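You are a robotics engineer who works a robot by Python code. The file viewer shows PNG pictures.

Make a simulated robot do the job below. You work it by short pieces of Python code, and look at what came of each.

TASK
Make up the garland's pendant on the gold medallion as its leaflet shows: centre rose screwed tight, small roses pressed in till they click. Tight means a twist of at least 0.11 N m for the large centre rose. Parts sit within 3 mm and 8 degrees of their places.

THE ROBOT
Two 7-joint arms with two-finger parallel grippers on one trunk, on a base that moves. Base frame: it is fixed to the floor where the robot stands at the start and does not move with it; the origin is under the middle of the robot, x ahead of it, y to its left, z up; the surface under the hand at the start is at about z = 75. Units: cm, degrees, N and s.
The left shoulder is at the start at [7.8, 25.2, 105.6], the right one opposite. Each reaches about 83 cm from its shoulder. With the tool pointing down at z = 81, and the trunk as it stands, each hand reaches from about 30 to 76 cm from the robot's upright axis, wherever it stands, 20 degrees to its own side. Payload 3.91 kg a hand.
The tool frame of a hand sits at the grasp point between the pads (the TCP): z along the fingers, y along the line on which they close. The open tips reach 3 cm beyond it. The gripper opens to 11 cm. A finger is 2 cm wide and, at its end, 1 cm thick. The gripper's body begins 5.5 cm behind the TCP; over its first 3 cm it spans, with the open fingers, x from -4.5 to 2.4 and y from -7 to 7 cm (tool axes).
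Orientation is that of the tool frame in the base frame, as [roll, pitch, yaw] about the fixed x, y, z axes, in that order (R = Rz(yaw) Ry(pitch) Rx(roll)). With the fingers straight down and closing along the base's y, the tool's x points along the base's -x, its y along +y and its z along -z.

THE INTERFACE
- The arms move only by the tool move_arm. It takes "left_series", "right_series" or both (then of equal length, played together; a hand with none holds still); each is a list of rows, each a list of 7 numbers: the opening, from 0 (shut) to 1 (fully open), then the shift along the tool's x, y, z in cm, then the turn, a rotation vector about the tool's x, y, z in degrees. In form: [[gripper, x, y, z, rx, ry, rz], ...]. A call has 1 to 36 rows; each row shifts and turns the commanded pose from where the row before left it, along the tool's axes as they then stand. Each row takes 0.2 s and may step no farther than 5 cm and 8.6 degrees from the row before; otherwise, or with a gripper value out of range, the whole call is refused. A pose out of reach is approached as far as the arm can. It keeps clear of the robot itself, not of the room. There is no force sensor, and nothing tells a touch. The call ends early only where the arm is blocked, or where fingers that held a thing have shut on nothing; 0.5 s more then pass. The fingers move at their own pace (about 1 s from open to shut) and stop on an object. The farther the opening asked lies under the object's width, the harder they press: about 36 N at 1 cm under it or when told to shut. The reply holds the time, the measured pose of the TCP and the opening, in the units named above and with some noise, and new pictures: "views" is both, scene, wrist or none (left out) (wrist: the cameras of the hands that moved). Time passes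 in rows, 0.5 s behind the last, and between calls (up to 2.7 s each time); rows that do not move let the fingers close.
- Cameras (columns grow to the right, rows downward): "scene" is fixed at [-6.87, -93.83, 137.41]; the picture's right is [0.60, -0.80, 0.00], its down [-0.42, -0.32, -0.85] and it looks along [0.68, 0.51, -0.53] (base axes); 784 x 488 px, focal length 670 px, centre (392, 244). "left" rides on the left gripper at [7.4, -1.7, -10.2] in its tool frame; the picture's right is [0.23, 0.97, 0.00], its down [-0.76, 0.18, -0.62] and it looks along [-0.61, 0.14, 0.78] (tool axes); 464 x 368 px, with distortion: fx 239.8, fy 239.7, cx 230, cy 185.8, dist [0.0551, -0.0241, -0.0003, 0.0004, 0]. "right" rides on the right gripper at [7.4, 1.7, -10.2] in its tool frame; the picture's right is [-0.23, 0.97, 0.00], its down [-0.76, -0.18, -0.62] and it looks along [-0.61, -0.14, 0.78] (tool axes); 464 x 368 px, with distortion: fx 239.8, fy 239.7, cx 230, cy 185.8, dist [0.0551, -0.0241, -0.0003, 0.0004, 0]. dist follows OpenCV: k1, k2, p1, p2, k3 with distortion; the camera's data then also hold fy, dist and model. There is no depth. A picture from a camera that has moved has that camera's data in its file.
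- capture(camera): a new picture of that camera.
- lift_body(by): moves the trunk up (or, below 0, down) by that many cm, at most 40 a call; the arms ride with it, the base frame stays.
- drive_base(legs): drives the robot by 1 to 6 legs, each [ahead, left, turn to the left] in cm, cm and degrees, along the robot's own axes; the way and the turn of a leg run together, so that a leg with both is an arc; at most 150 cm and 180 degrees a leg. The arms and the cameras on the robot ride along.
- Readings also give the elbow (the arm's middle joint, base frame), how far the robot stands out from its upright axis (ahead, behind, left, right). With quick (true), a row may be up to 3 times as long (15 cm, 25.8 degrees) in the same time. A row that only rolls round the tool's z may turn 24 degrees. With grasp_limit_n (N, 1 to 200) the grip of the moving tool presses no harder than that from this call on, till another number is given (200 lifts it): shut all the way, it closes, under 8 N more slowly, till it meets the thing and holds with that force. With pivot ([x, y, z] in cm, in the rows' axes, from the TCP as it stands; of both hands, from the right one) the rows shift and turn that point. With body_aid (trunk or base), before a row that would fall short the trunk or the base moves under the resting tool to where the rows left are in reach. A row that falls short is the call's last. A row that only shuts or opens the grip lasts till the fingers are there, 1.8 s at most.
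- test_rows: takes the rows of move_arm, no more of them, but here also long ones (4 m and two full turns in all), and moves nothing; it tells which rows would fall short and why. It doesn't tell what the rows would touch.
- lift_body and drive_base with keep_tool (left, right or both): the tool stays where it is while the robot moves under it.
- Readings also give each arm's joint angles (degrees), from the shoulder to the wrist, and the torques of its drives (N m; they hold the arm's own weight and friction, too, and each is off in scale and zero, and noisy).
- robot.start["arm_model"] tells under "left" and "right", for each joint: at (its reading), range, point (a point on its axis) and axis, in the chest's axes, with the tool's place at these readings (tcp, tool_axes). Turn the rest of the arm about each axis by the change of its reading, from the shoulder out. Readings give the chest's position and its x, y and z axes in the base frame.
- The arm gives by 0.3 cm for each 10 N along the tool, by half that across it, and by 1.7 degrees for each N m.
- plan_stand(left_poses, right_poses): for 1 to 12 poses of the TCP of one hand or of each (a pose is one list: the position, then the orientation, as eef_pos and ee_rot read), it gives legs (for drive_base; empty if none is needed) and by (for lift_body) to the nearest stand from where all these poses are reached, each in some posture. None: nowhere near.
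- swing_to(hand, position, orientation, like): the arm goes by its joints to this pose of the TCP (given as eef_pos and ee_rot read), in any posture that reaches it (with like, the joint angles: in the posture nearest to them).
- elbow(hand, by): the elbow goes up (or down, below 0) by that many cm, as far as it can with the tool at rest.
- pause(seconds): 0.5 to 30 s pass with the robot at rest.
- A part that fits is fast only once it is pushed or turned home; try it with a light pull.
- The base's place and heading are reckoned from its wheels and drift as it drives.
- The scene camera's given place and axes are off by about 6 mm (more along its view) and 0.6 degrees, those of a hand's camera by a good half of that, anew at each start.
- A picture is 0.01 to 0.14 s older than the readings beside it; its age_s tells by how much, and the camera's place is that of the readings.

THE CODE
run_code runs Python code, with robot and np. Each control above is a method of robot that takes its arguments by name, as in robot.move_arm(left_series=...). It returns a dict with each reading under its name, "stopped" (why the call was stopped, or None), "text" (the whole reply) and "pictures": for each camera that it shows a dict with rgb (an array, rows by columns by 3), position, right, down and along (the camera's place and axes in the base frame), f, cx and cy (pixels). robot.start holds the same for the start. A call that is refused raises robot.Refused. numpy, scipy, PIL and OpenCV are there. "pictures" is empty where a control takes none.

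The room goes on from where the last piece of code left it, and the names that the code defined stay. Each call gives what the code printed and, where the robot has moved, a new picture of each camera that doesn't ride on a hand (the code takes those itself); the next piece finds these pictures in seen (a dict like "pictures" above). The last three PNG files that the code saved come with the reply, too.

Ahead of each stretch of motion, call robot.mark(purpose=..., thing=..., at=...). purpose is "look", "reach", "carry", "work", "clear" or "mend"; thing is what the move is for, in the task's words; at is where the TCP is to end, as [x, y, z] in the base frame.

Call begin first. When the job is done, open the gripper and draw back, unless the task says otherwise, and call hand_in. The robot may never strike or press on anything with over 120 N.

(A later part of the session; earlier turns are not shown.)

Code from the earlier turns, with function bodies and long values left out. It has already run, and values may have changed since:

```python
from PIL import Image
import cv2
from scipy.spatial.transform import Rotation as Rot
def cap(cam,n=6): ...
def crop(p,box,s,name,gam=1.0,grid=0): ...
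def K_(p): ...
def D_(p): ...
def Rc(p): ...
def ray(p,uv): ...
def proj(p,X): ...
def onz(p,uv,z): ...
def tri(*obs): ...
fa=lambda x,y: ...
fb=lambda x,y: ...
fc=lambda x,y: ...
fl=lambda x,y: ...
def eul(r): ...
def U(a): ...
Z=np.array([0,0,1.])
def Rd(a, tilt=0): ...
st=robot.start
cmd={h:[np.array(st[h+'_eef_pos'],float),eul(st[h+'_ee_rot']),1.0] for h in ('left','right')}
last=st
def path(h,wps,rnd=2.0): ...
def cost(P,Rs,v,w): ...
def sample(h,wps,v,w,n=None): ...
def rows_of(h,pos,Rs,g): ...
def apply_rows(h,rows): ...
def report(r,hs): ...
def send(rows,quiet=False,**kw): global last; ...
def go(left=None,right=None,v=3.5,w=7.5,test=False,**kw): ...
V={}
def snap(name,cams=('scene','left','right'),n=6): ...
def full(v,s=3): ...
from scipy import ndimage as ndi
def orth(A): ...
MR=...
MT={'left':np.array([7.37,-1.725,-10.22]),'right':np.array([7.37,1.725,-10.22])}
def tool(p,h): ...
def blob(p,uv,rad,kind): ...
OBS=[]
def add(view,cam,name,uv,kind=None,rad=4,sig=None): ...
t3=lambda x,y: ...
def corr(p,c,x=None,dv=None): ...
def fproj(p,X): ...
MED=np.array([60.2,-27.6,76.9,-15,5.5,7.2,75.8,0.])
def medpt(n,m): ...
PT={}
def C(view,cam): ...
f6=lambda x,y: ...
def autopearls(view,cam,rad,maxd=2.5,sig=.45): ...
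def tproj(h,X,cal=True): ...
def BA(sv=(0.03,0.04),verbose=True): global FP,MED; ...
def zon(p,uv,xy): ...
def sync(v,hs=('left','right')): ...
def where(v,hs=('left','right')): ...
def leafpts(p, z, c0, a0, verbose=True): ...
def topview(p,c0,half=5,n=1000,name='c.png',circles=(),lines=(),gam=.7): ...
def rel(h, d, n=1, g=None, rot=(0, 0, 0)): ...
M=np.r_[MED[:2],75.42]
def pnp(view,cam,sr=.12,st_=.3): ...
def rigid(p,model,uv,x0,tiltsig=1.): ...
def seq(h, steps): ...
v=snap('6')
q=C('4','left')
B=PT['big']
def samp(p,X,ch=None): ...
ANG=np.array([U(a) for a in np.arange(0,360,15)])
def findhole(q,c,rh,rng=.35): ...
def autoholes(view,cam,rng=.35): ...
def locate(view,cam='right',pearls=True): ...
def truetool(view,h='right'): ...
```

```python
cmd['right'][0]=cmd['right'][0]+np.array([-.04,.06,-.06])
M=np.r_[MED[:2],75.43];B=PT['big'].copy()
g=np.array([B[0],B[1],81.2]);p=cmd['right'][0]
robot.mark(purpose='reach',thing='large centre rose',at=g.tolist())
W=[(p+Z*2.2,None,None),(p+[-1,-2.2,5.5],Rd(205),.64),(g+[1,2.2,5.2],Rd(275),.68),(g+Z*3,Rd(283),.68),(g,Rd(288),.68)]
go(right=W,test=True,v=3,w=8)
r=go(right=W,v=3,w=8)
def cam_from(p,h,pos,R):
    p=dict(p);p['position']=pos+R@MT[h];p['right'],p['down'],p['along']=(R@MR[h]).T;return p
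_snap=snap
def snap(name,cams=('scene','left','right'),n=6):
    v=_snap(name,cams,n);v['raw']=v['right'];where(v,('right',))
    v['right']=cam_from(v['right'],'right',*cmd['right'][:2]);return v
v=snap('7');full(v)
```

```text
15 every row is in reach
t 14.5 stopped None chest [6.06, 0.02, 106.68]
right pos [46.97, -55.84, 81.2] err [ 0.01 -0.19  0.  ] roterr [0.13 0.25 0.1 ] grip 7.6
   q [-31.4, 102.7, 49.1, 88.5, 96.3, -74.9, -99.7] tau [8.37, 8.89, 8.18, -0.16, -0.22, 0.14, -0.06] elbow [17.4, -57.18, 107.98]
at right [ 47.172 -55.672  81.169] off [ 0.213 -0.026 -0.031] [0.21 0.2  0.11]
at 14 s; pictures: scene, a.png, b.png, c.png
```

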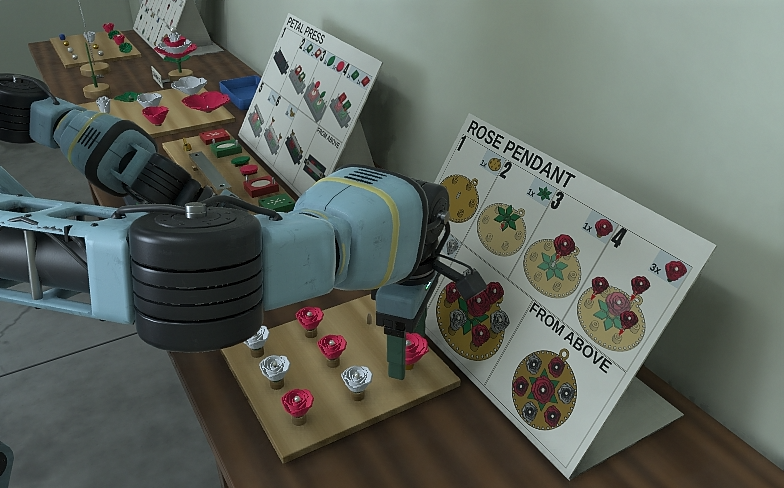

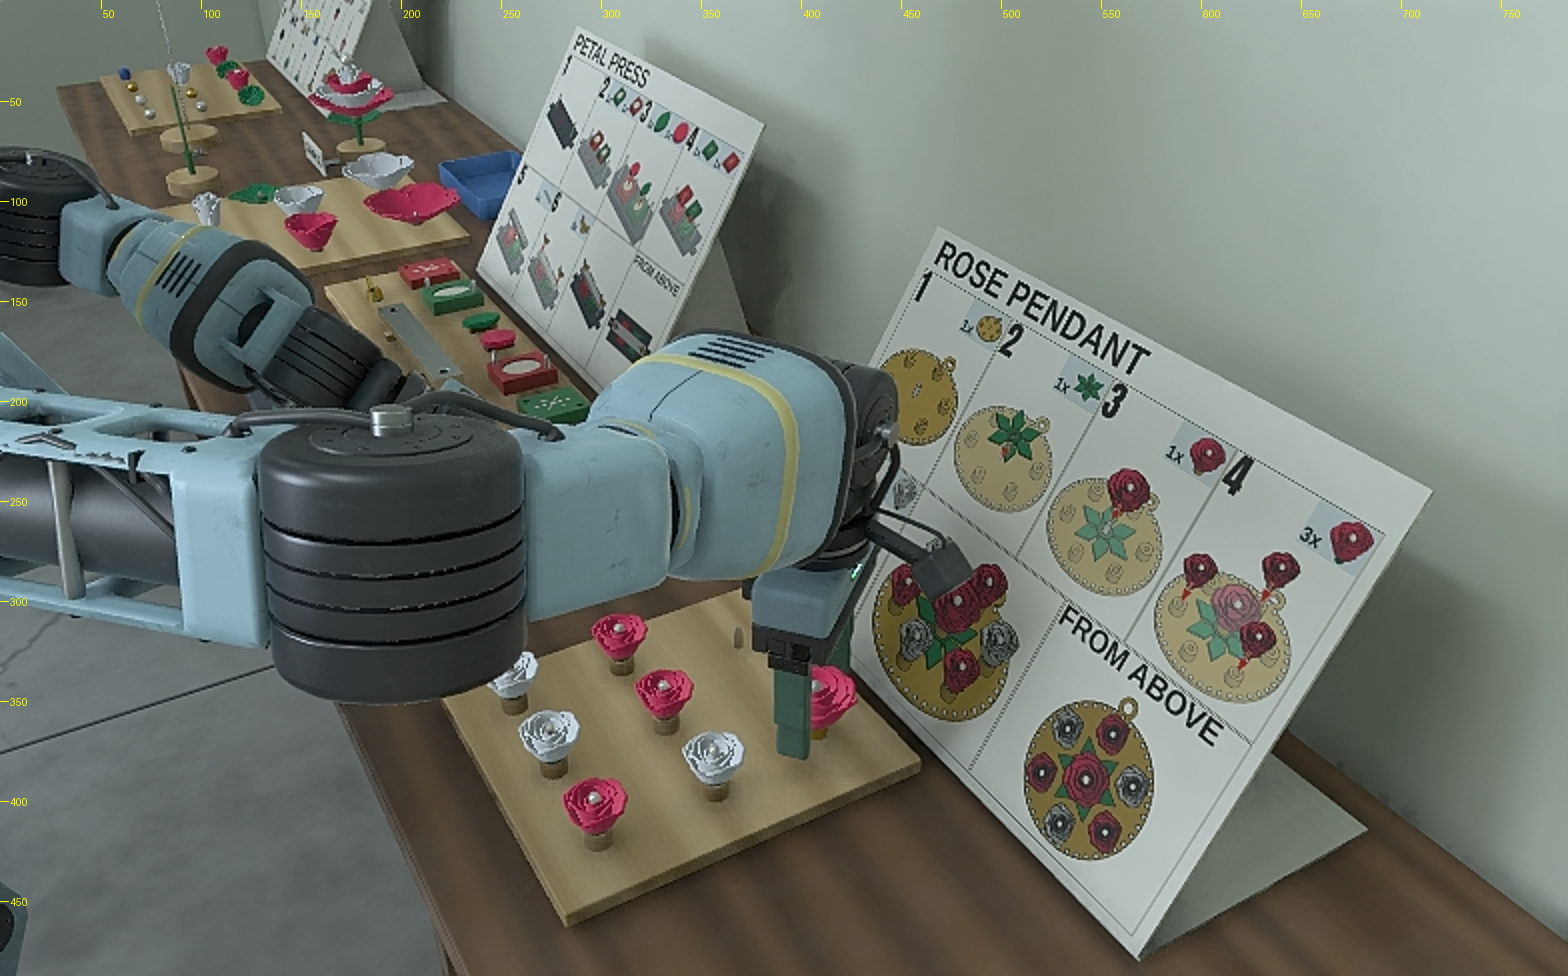

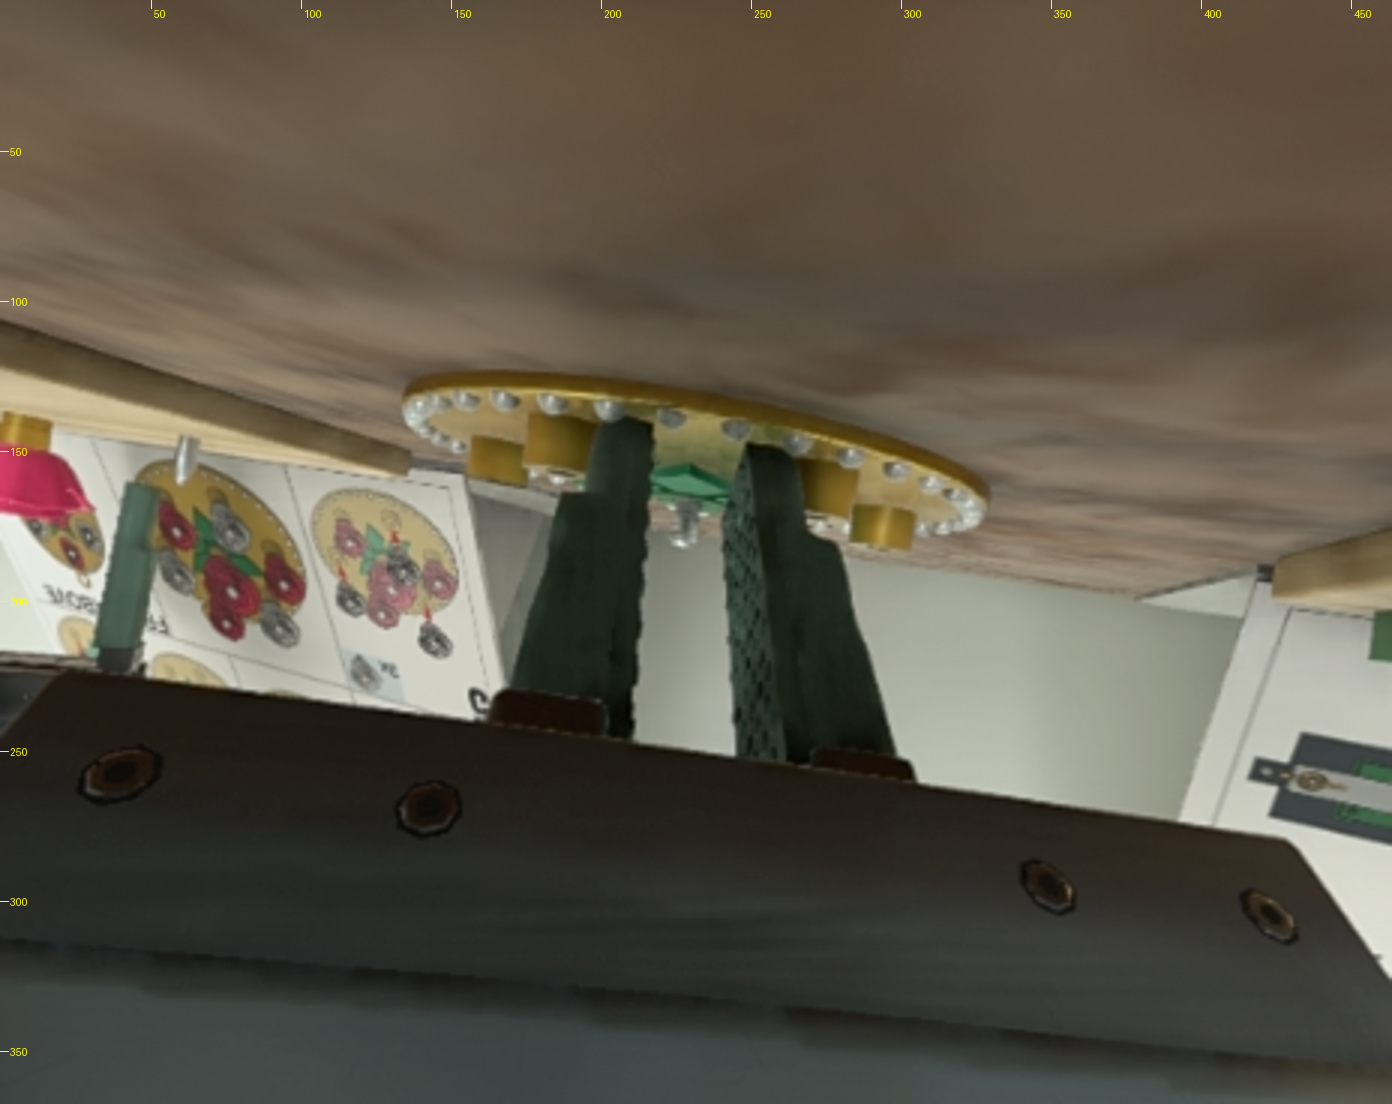

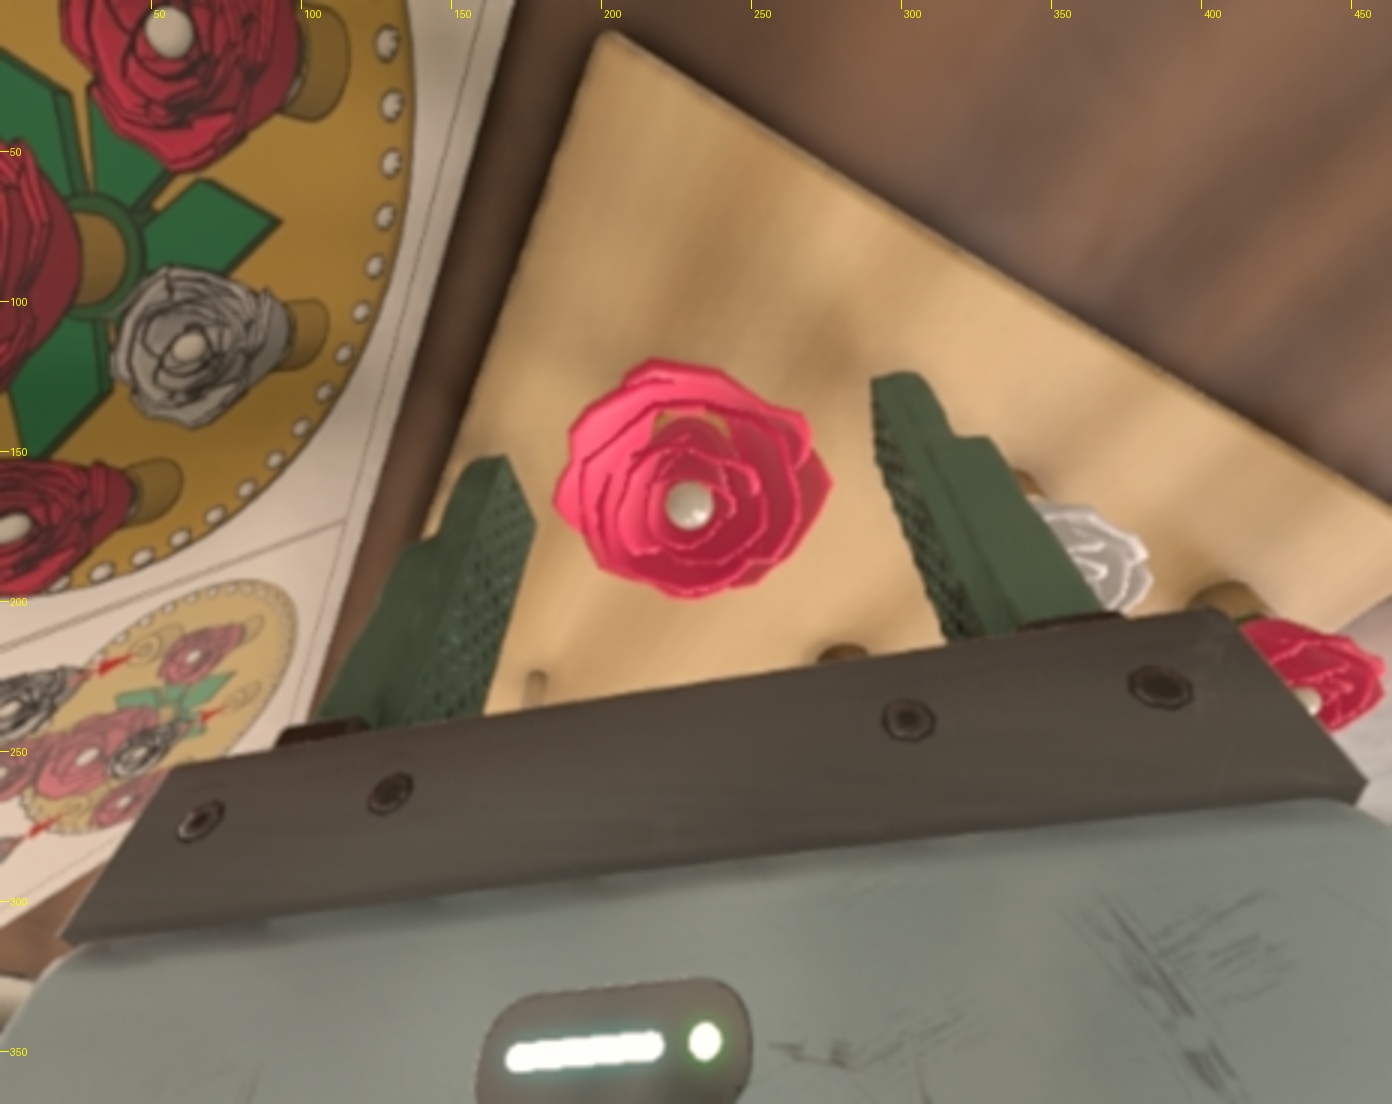

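```python
def pearl_fit(p,uv,rad):
    # white bead on red: boundary from the green/red ratio
    a=p['rgb'].astype(np.float32);f=a[...,1]-.62*a[...,0]
    c=np.array(uv,float)
    for it in range(3):
        P=[]
        for t in np.arange(0,2*np.pi,np.pi/18):
            rr=np.linspace(rad*.4,rad*1.6,60);d=np.array([np.cos(t),np.sin(t)]);Q=c+rr[:,None]*d
            s=ndi.map_coordinates(f,[Q[:,1]-.5,Q[:,0]-.5],order=1);k=np.where(s<0)[0]
            if len(k) and k[0]>0: P.append(Q[k[0]])
        e=cv2.fitEllipse(np.array(P,np.float32));c=np.array(e[0])
    return c,e[1]
uv,d=pearl_fit(v['right'],t3(689,505),8);print(uv,d)
add('7','right','big',uv,sig=.25);add('7','right','c3',t3(603,33),sig=1.)
print('in tool',onz(tproj('right',None),uv,1.0),'world',onz(C('7','right'),uv,B[2]),B, onz(C('7','right'),t3(603,33),76.14),PT['c3'])
```

```text
[230.085 168.689] (14.555559158325195, 15.024420738220215)
in tool [0.085 0.011 1.   ] world [ 46.974 -55.722  80.188] [ 46.959 -55.646  80.188] [ 49.127 -62.69   76.14 ] [ 49.091 -62.629  76.155]
at 14 s; pictures: none, as the robot has not moved
```

```python
r=send({'right':seq('right',[([.01,-.06,0],1,.56),([0,0,0],1,0)])},grasp_limit_n=20)
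v=snap('8')
uv,d=pearl_fit(v['right'],uv,8);print(uv,d,onz(tproj('right',None),uv,1.0))
crop(v['right'],(130,90,340,240),5,'c.png',1,20)
crop(v['left'],(0,110,120,230),7,'b.png',.7,10)
```

```text
t 16.4 stopped None chest [6.06, 0.02, 106.68]
right pos [46.99, -55.87, 81.22] err [ 0.02 -0.16  0.02] roterr [0.06 0.13 0.1 ] grip 5.11
   q [-31.4, 102.7, 49.0, 88.5, 96.2, -74.8, -99.8] tau [9.07, 9.67, 8.55, -0.85, -0.04, -0.09, -0.13] elbow [17.4, -57.18, 107.98]
at right [ 47.199 -55.708  81.187] off [ 0.229 -0.001 -0.013] [0.12 0.08 0.16]
[230.689 168.881] (14.283689498901367, 15.082249641418457) [0.064 0.043 1.   ]
at 16 s; pictures: scene, c.png, b.png
```

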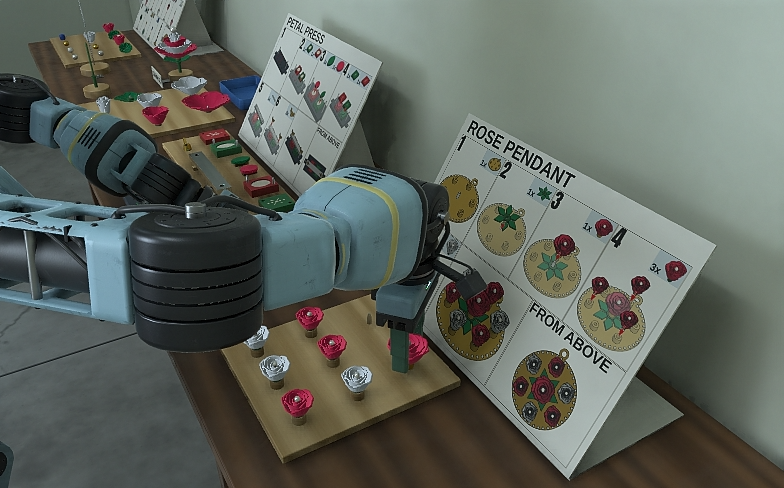

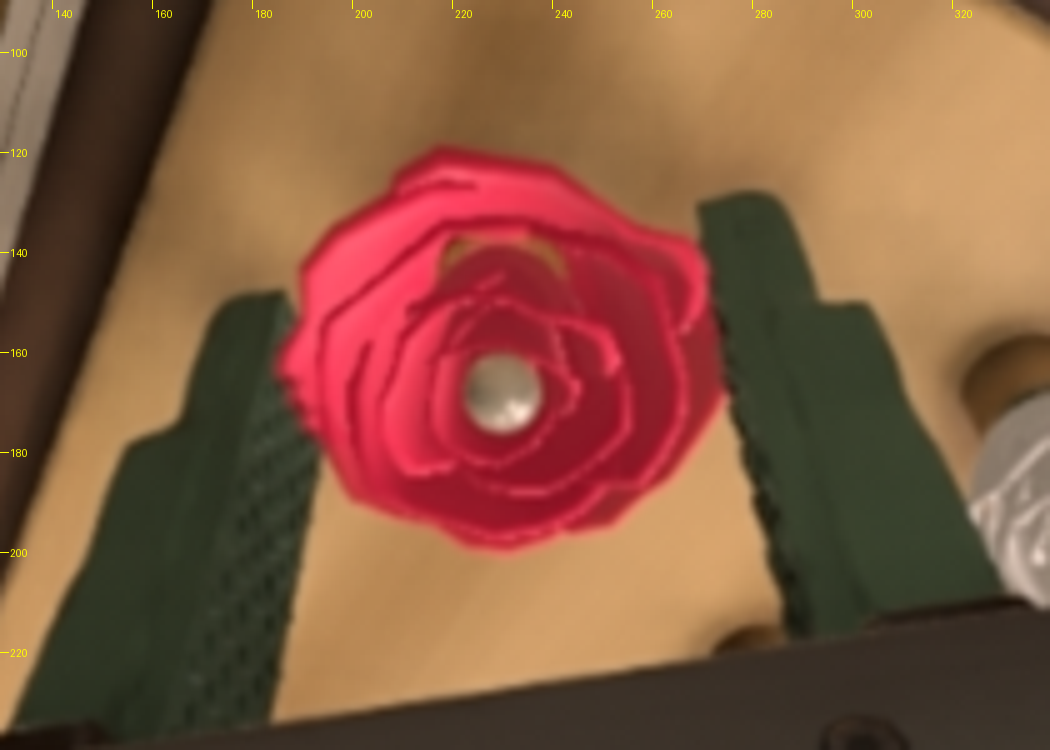

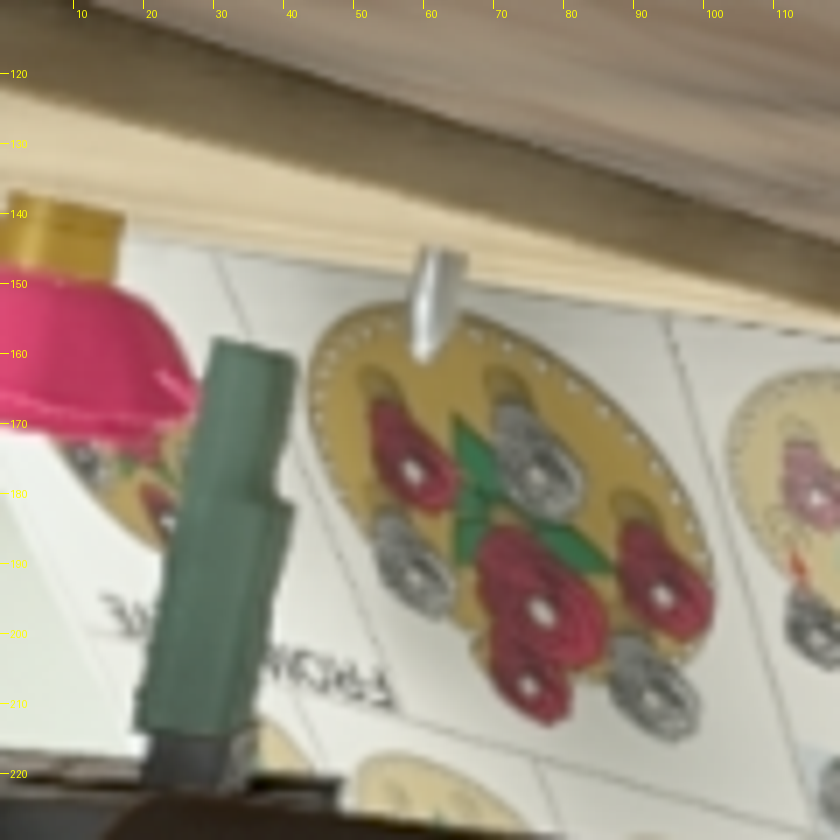

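```python
p=cmd['right'][0];R=Rd(380);g=np.array([M[0],M[1],82.9])-R@np.array([.06,.03,0])
robot.mark(purpose='carry',thing='large centre rose onto the stud',at=[M[0],M[1],82.3])
W=[(p+Z*2.5,None,None),(p+[.6,1.4,4],Rd(296),None),(g+[-.5,-1.1,1.9],Rd(370),None),(g,R,None)]
go(right=W,test=True,v=2.8,w=8)
r=go(right=W,v=2.8,w=8)
v=snap('9');full(v)
```

```text
15 every row is in reach
t 19.8 stopped None chest [6.07, 0.01, 106.65]
right pos [59.51, -27.51, 82.81] err [ 0.16 -0.15 -0.09] roterr [-0.07  0.19  0.1 ] grip 5.11
   q [-43.9, 141.2, 61.9, 83.0, 103.5, -72.4, -160.6] tau [14.86, 1.49, 7.64, -0.4, -0.23, 0.22, -0.09] elbow [34.72, -43.95, 110.55]
at right [ 59.442 -27.453  82.881] off [ 0.094 -0.089 -0.019] [0.08 0.25 0.13]
at 20 s; pictures: scene, a.png, b.png, c.png
```

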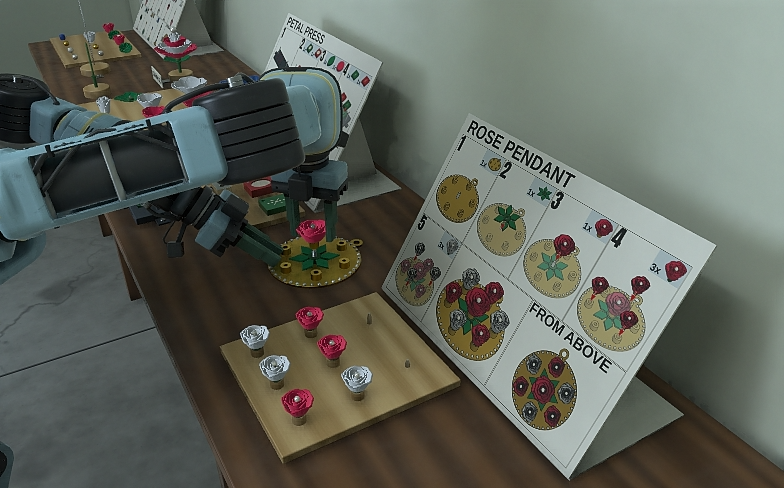

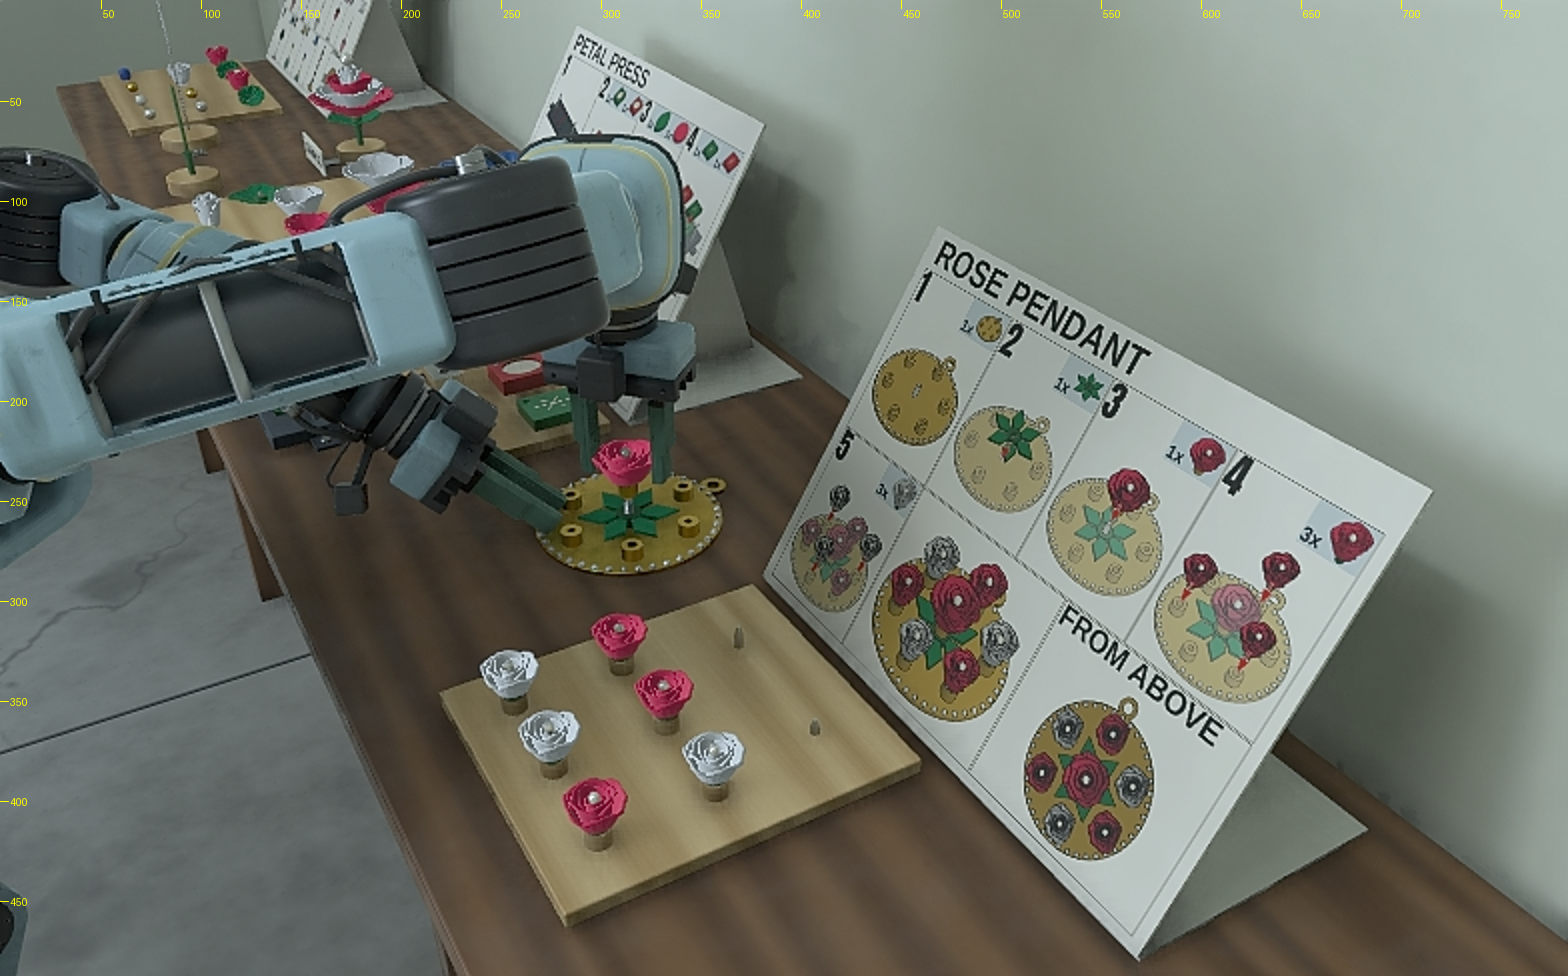

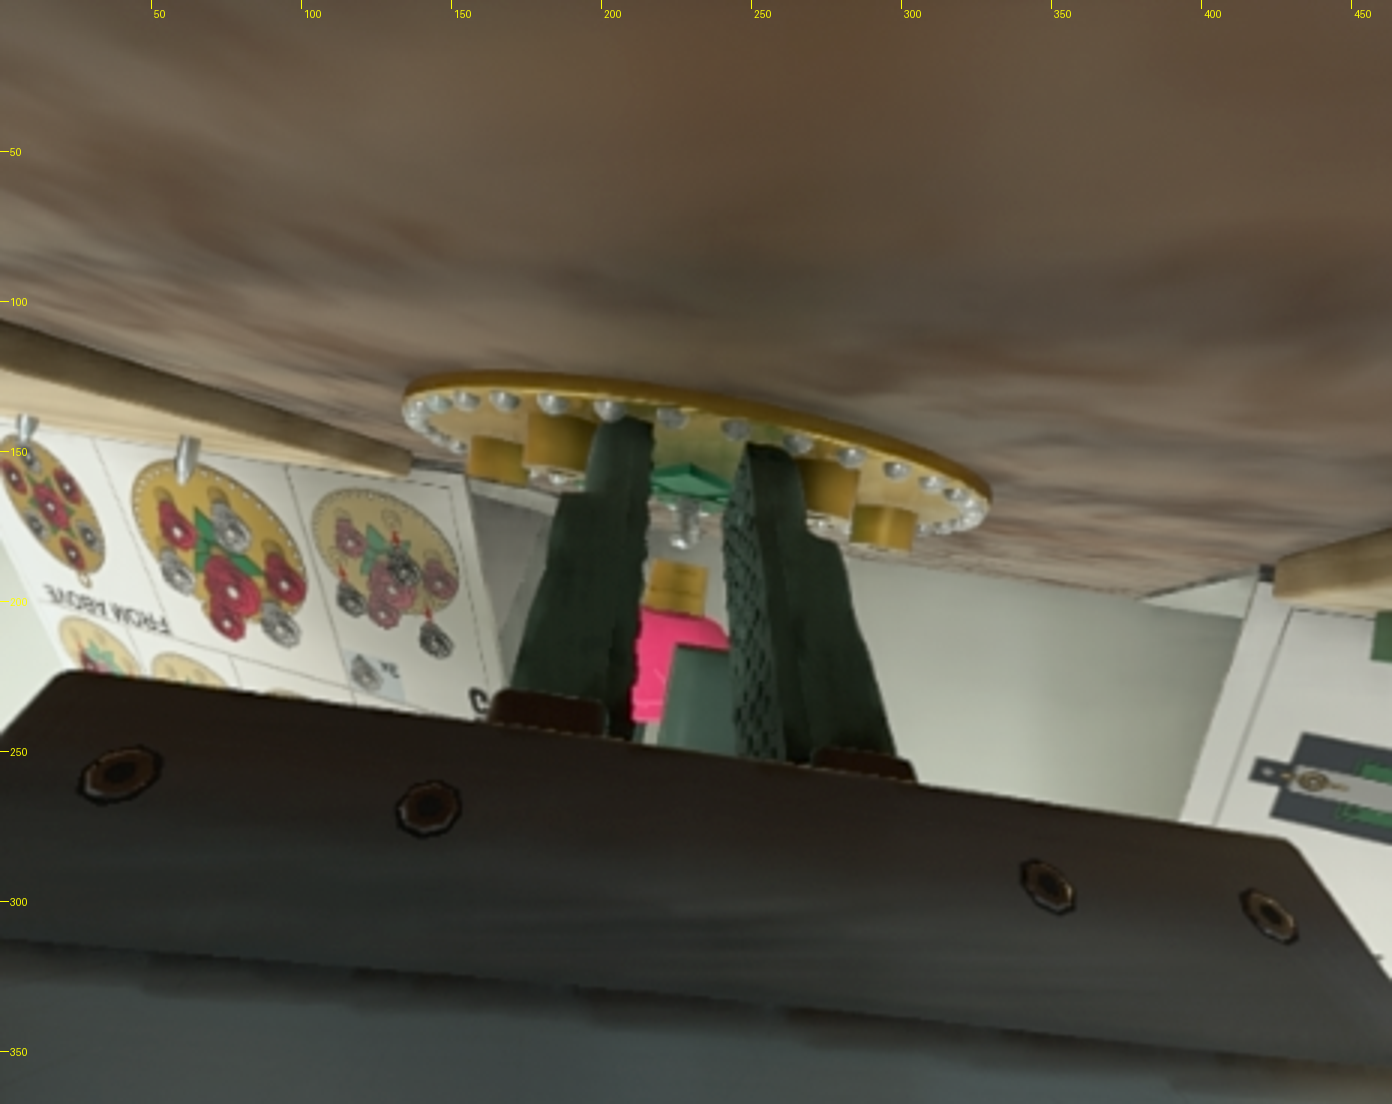

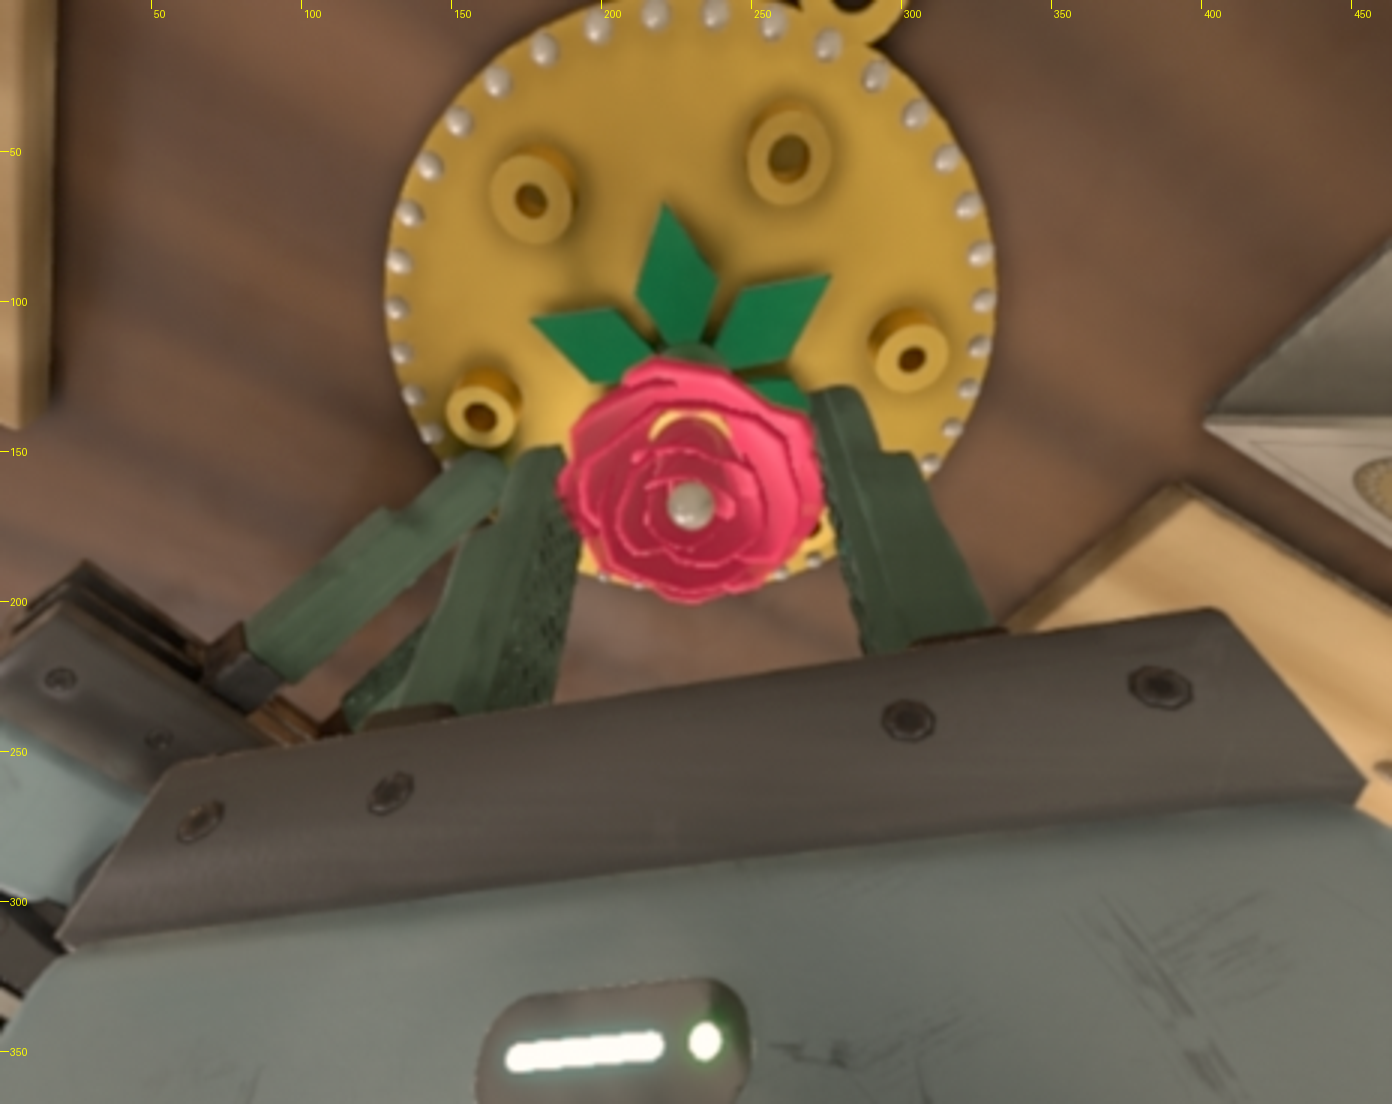

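```python
def fixrot(name):
    v=V[name];_,R=tool(v['raw'],'right');v['right']=cam_from(v['raw'],'right',v['cmd']['right'][0],R)
for k in '789': fixrot(k)
def snap(name,cams=('scene','left','right'),n=6):
    v=_snap(name,cams,n);v['raw']=v['right'];where(v,('right',));fixrot(name);return v
locate('9')
uv,d=pearl_fit(v['right'],uv,8);print(uv,d,onz(tproj('right',None),uv,1.0))
add('9','right','big9',uv,sig=.25);add('9','scene','big9',(312.5,226.7),'pearl',4)
BA(sv=(.08,.07),verbose=False)
print(PT['big9'],PT['big'])
p,R=truetool('9');print(p,p-cmd['right'][0],'pearl in tool',R.T@(PT['big9']-p))
def overlay(p,box,s,name,segs,gam=.7):
    im=np.array(crop(p,box,s,name,gam,10))
    for X in segs:
        uv=((fproj(p,np.array(X))-box[:2])*s*16).astype(np.int32);cv2.polylines(im,[uv],False,(0,255,255),1,cv2.LINE_AA,4)
    Image.fromarray(im).save(name)
def cyl(p,c,rad,z0,z1):
    d=p['position']-np.r_[c[:2],0];d[2]=0;d/=np.linalg.norm(d);e=np.cross(Z,d)*rad;a=np.r_[c[:2],z0];b=np.r_[c[:2],z1]
    return [[a-e,b-e],[a+e,b+e]]
M=np.r_[MED[:2],75.43]
q=C('9','left');overlay(q,(200,155,260,225),14,'b.png',cyl(q,M,.38,76.1,77.4)+cyl(q,M,.8,77.8,79.3))
q=C('9','scene');overlay(q,(285,210,345,275),14,'a.png',cyl(q,M,.38,76.1,77.4)+cyl(q,M,.8,77.8,79.3))
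```

```text
holes [0, 1, 2, 5]
9 right [5, 6, 7, 8, 9, 10, 11, 12, 13, 26, 30, 31, 32, 33, 34, 35, 36, 37, 38]
pnp 9 right 23 rms 0.46 shift [ 0.108 -0.001 -0.041] rot [0.1  0.11 0.09] [('p9', [0.4, -1.1])]
9 right [5, 6, 8, 9, 10, 11, 12, 13, 26, 30, 31, 32, 33, 34, 35, 36, 37, 38]
pnp 9 right 22 rms 0.45 shift [ 0.121 -0.009 -0.037] rot [0.11 0.1  0.09] []
[230.228 168.775] (14.423303604125977, 14.928877830505371) [0.077 0.018 1.   ]
scene [ 0.366  0.578 -0.821 -0.286 -0.551 -0.194] +- [0.221 0.238 0.269 0.128 0.118 0.158]
left [ 0.034 -0.461  0.4    0.547 -0.096  0.32 ] +- [0.036 0.062 0.076 0.126 0.109 0.089]
right [-0.06  -0.12  -0.595  0.088  0.199 -0.225] +- [0.028 0.054 0.073 0.078 0.077 0.081]
MED [ 59.385 -27.366  76.535 -14.599   5.49    7.471  75.557  -0.003] +- [0.038 0.033 0.072 0.095 0.013 0.017 0.072 0.047] FP [0.112 0.952 2.994]
('0', 'left') 21 rms 0.18 [-0.01 -0.02 -0.01 -0.01 -0.   -0.01] []
('0', 'right') 16 rms 0.17 [-0.01 -0.03 -0.01  0.02 -0.   -0.01] []
('0', 'scene') 22 rms 0.15 [-0.  0. -0.  0. -0. -0.] []
('1', 'left') 20 rms 0.27 [-0.   -0.01  0.04  0.04 -0.01  0.04] []
('1', 'right') 26 rms 0.22 [ 0.   -0.02 -0.14 -0.01  0.07 -0.03] []
('2', 'left') 5 rms 0.3 [-0.04  0.01  0.05 -0.   -0.01  0.01] []
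('2', 'right') 13 rms 0.23 [ 0.07  0.03 -0.01 -0.01  0.   -0.03] []
('4', 'right') 28 rms 0.24 [ 0.    0.01  0.01 -0.01 -0.01 -0.04] []
('5', 'right') 22 rms 0.28 [ 0.02 -0.12 -0.06  0.01 -0.03  0.03] []
('6', 'right') 19 rms 0.23 [ 0.    0.1   0.14 -0.03 -0.03  0.03] []
('7', 'right') 2 rms 0.15 [ 0.02  0.03  0.01 -0.01  0.    0.  ] []
('9', 'right') 23 rms 0.45 [ 0.02 -0.08 -0.02  0.07  0.05  0.06] [('s0', [-0.4, 0.8])]
('9', 'scene') 1 rms 0.36 [0. 0. 0. 0. 0. 0.] []
fingers [-0.5  0.8  0.3 -0.4  0.1 -0.6 -0.1 -0.8 -0.1  2.2  0.5 -0.5  0.4  0.   0.5 -0.3 -0.4  0.8 -0.5 -1.1 -0.4  1.1 -0.3  0.3 -0.2 -0.4  0.  -0. ]
[ 59.475 -27.375  81.785] [ 46.951 -55.661  80.139]
[ 59.441 -27.389  82.857] [ 0.092 -0.025 -0.043] pearl in tool [0.039 0.    1.071]
at 20 s; pictures: b.png, a.png
```

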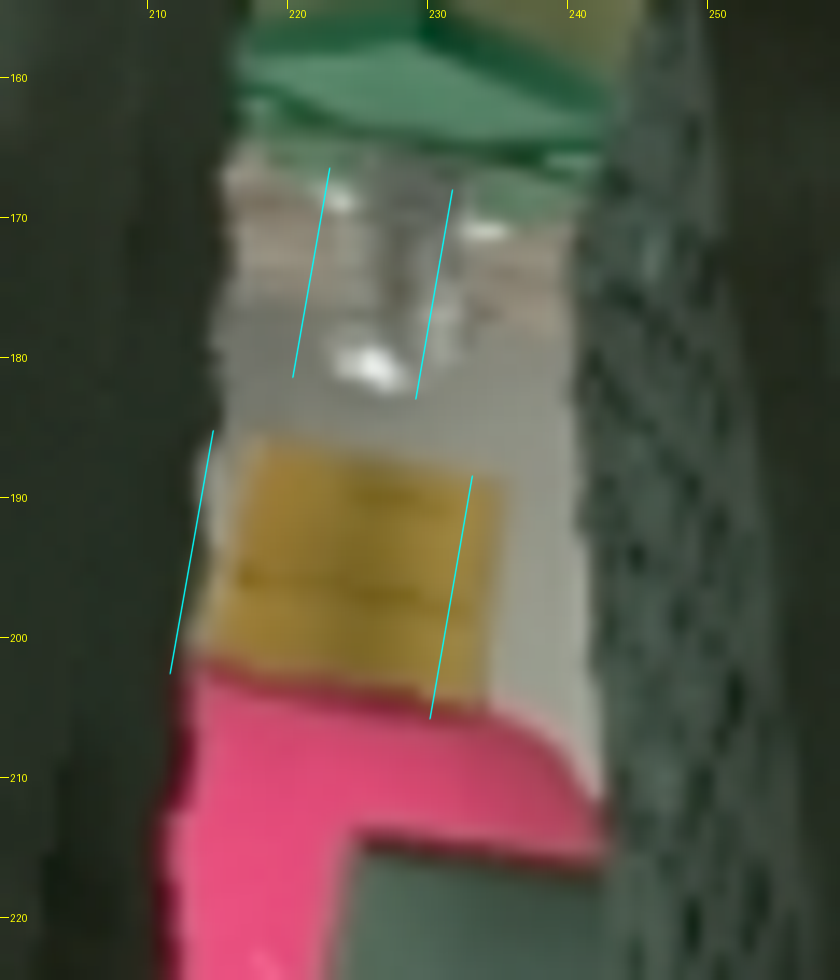

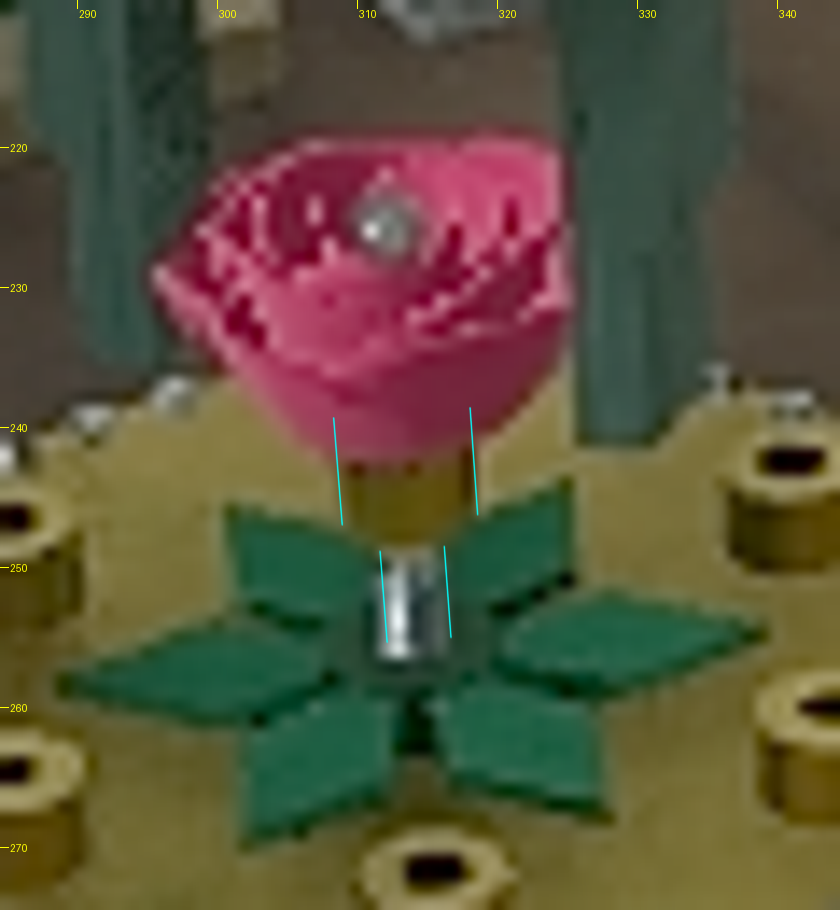

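```python
def FK(r,h):
    m=st['arm_model'][h];q=np.array(r[h+'_joint angles'])-m['at'];P=np.array(m['point'],float);A=np.array(m['axis'],float);t=np.array(m['tcp'],float)
    for i in range(7):
        Q=Rot.from_rotvec(A[i]/np.linalg.norm(A[i])*q[i],degrees=True).as_matrix()
        P[i+1:]=(P[i+1:]-P[i])@Q.T+P[i];A[i+1:]=A[i+1:]@Q.T;t=Q@(t-P[i])+P[i]
    Cx=np.array(r['chest axes']);c=np.array(r['chest position'])
    return P@Cx+c,A@Cx,t@Cx+c
def force(r,r0,h):
    P,A,t=FK(r,h);J=np.cross(A,(t-P)/100);d=np.array(r[h+'_joint torques'])-r0[h+'_joint torques']
    w=1/np.array([.5,.6,.35,.35,.15,.15,.1])
    return np.linalg.lstsq(J*w[:,None],d*w,rcond=None)[0].round(1)
print('left pushes',force(V['9']['r'],V['2']['r'],'left'))
r0=last
r=send({'right':seq('right',[([-.06,-.03,-.25],1),([0,0,-.3],2)])})
print(force(r,r0,'right'))
v=snap('10')
print(pearl_fit(v['right'],uv,8))
q=C('10','left');overlay(q,(200,155,260,225),12,'b.png',cyl(q,M,.38,76.1,77.4)+cyl(q,M,.8,77.4,78.9))
crop(v['right'],(110,0,350,240),4,'c.png',1,20)
```

```text
left pushes [-0.4 -0.6 -7.2]
t 20.7 stopped None chest [6.07, 0.02, 106.65]
right pos [59.3, -27.61, 82.35] err [ 0.01 -0.22 -0.  ] roterr [-0.07  0.19 -0.  ] grip 5.11
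   q [-44.3, 141.1, 61.6, 83.4, 103.1, -71.7, -160.2] tau [14.42, 2.6, 7.7, -1.08, -0.25, 0.2, -0.11] elbow [35.05, -44.25, 110.16]
[ 0.7  0.1 -0.6]
at right [ 59.346 -27.375  82.309] off [ 0.057  0.019 -0.041] [-0.05  0.22 -0.02]
(array([230.23 , 168.786]), (14.484015464782715, 14.86833667755127))
at 21 s; pictures: scene, b.png, c.png
```

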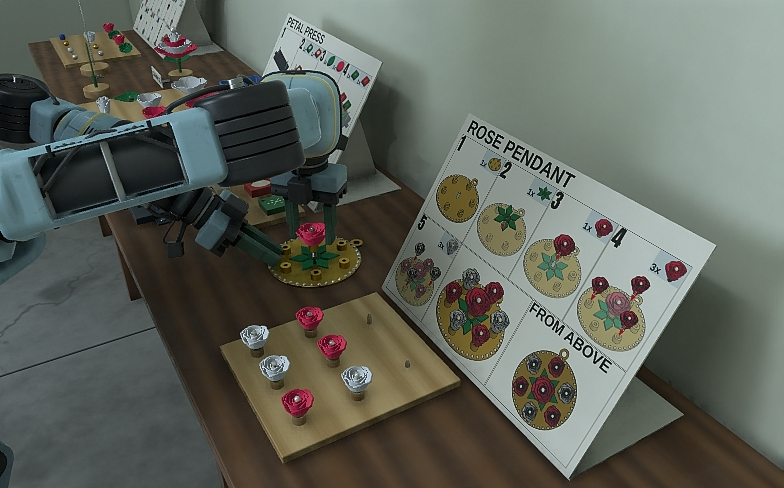

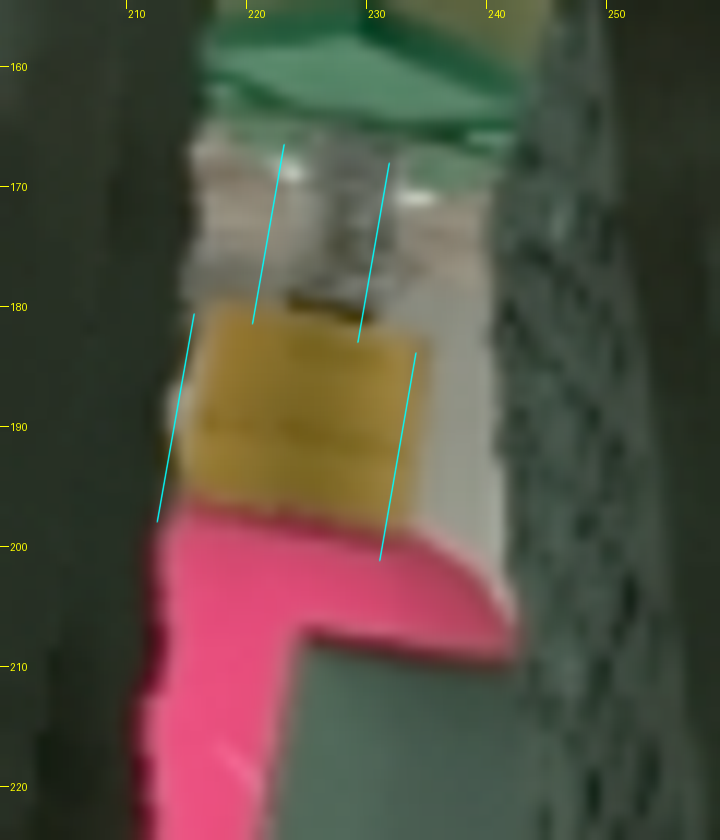

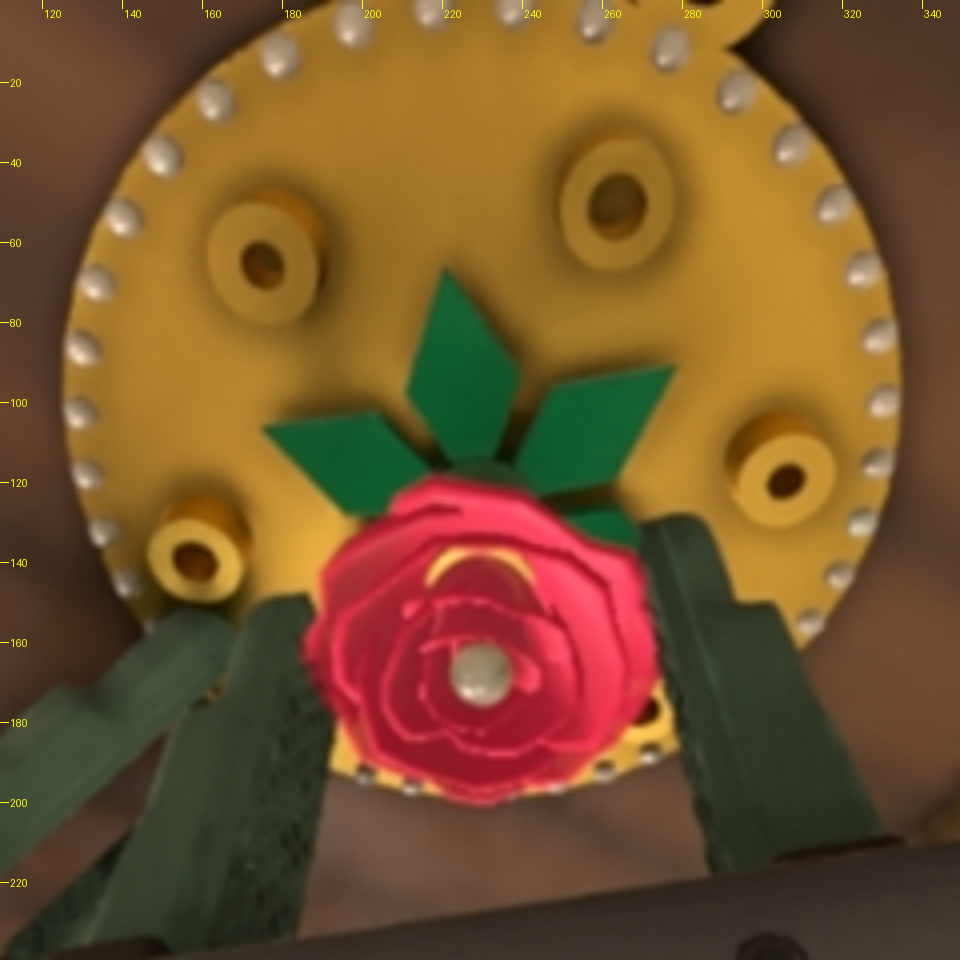

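```python
r=send({'right':seq('right',[([.02,.015,-.35],2)])})
print(force(r,r0,'right'))
v=snap('11')
print(pearl_fit(v['right'],uv,8))
def nutz(view):
    # heights of the nut's lower edge and of the bloom's underside, from the left camera
    q=C(view,'left');zs=np.arange(75.9,79.6,.01);out=[]
    d=q['position']-M;d[2]=0;d/=np.linalg.norm(d);e=np.cross(Z,d)
    X=np.array([[np.r_[M[:2],z]+d*.6+e*s for z in zs] for s in(-.65,-.5,.15,.3)])
    pink=samp(q,X,lambda a:(a[...,0]-a[...,1])/(a[...,0]+a[...,1]+1)).mean(0);gold=samp(q,X,lambda a:(a[...,0]-a[...,2])/(a[...,0]+a[...,2]+1)).mean(0)
    return zs[np.argmax(gold>.28)].round(2),zs[np.argmax(pink>.3)].round(2)
print([nutz(k) for k in('9','10','11')])
q=C('11','left');overlay(q,(200,155,260,225),12,'b.png',cyl(q,M,.38,76.1,77.4))
```

```text
t 21.3 stopped None chest [6.07, 0.02, 106.65]
right pos [59.3, -27.42, 82.12] err [-0.01 -0.04  0.12] roterr [-0.03  0.09 -0.  ] grip 5.11
   q [-44.5, 141.1, 61.5, 83.4, 102.9, -71.4, -160.1] tau [14.2, 2.67, 7.62, -0.53, 0.02, 0.01, -0.12] elbow [35.24, -43.79, 110.37]
[-1.1  0.5 -0.3]
at right [ 59.293 -27.335  81.944] off [-0.015  0.044 -0.056] [-0.05  0.17 -0.02]
(array([230.263, 168.831]), (14.36658763885498, 14.8462553024292))
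[(np.float64(77.81), np.float64(79.14)), (np.float64(77.26), np.float64(78.66)), (np.float64(76.94), np.float64(78.34))]
at 21 s; pictures: scene, b.png
```

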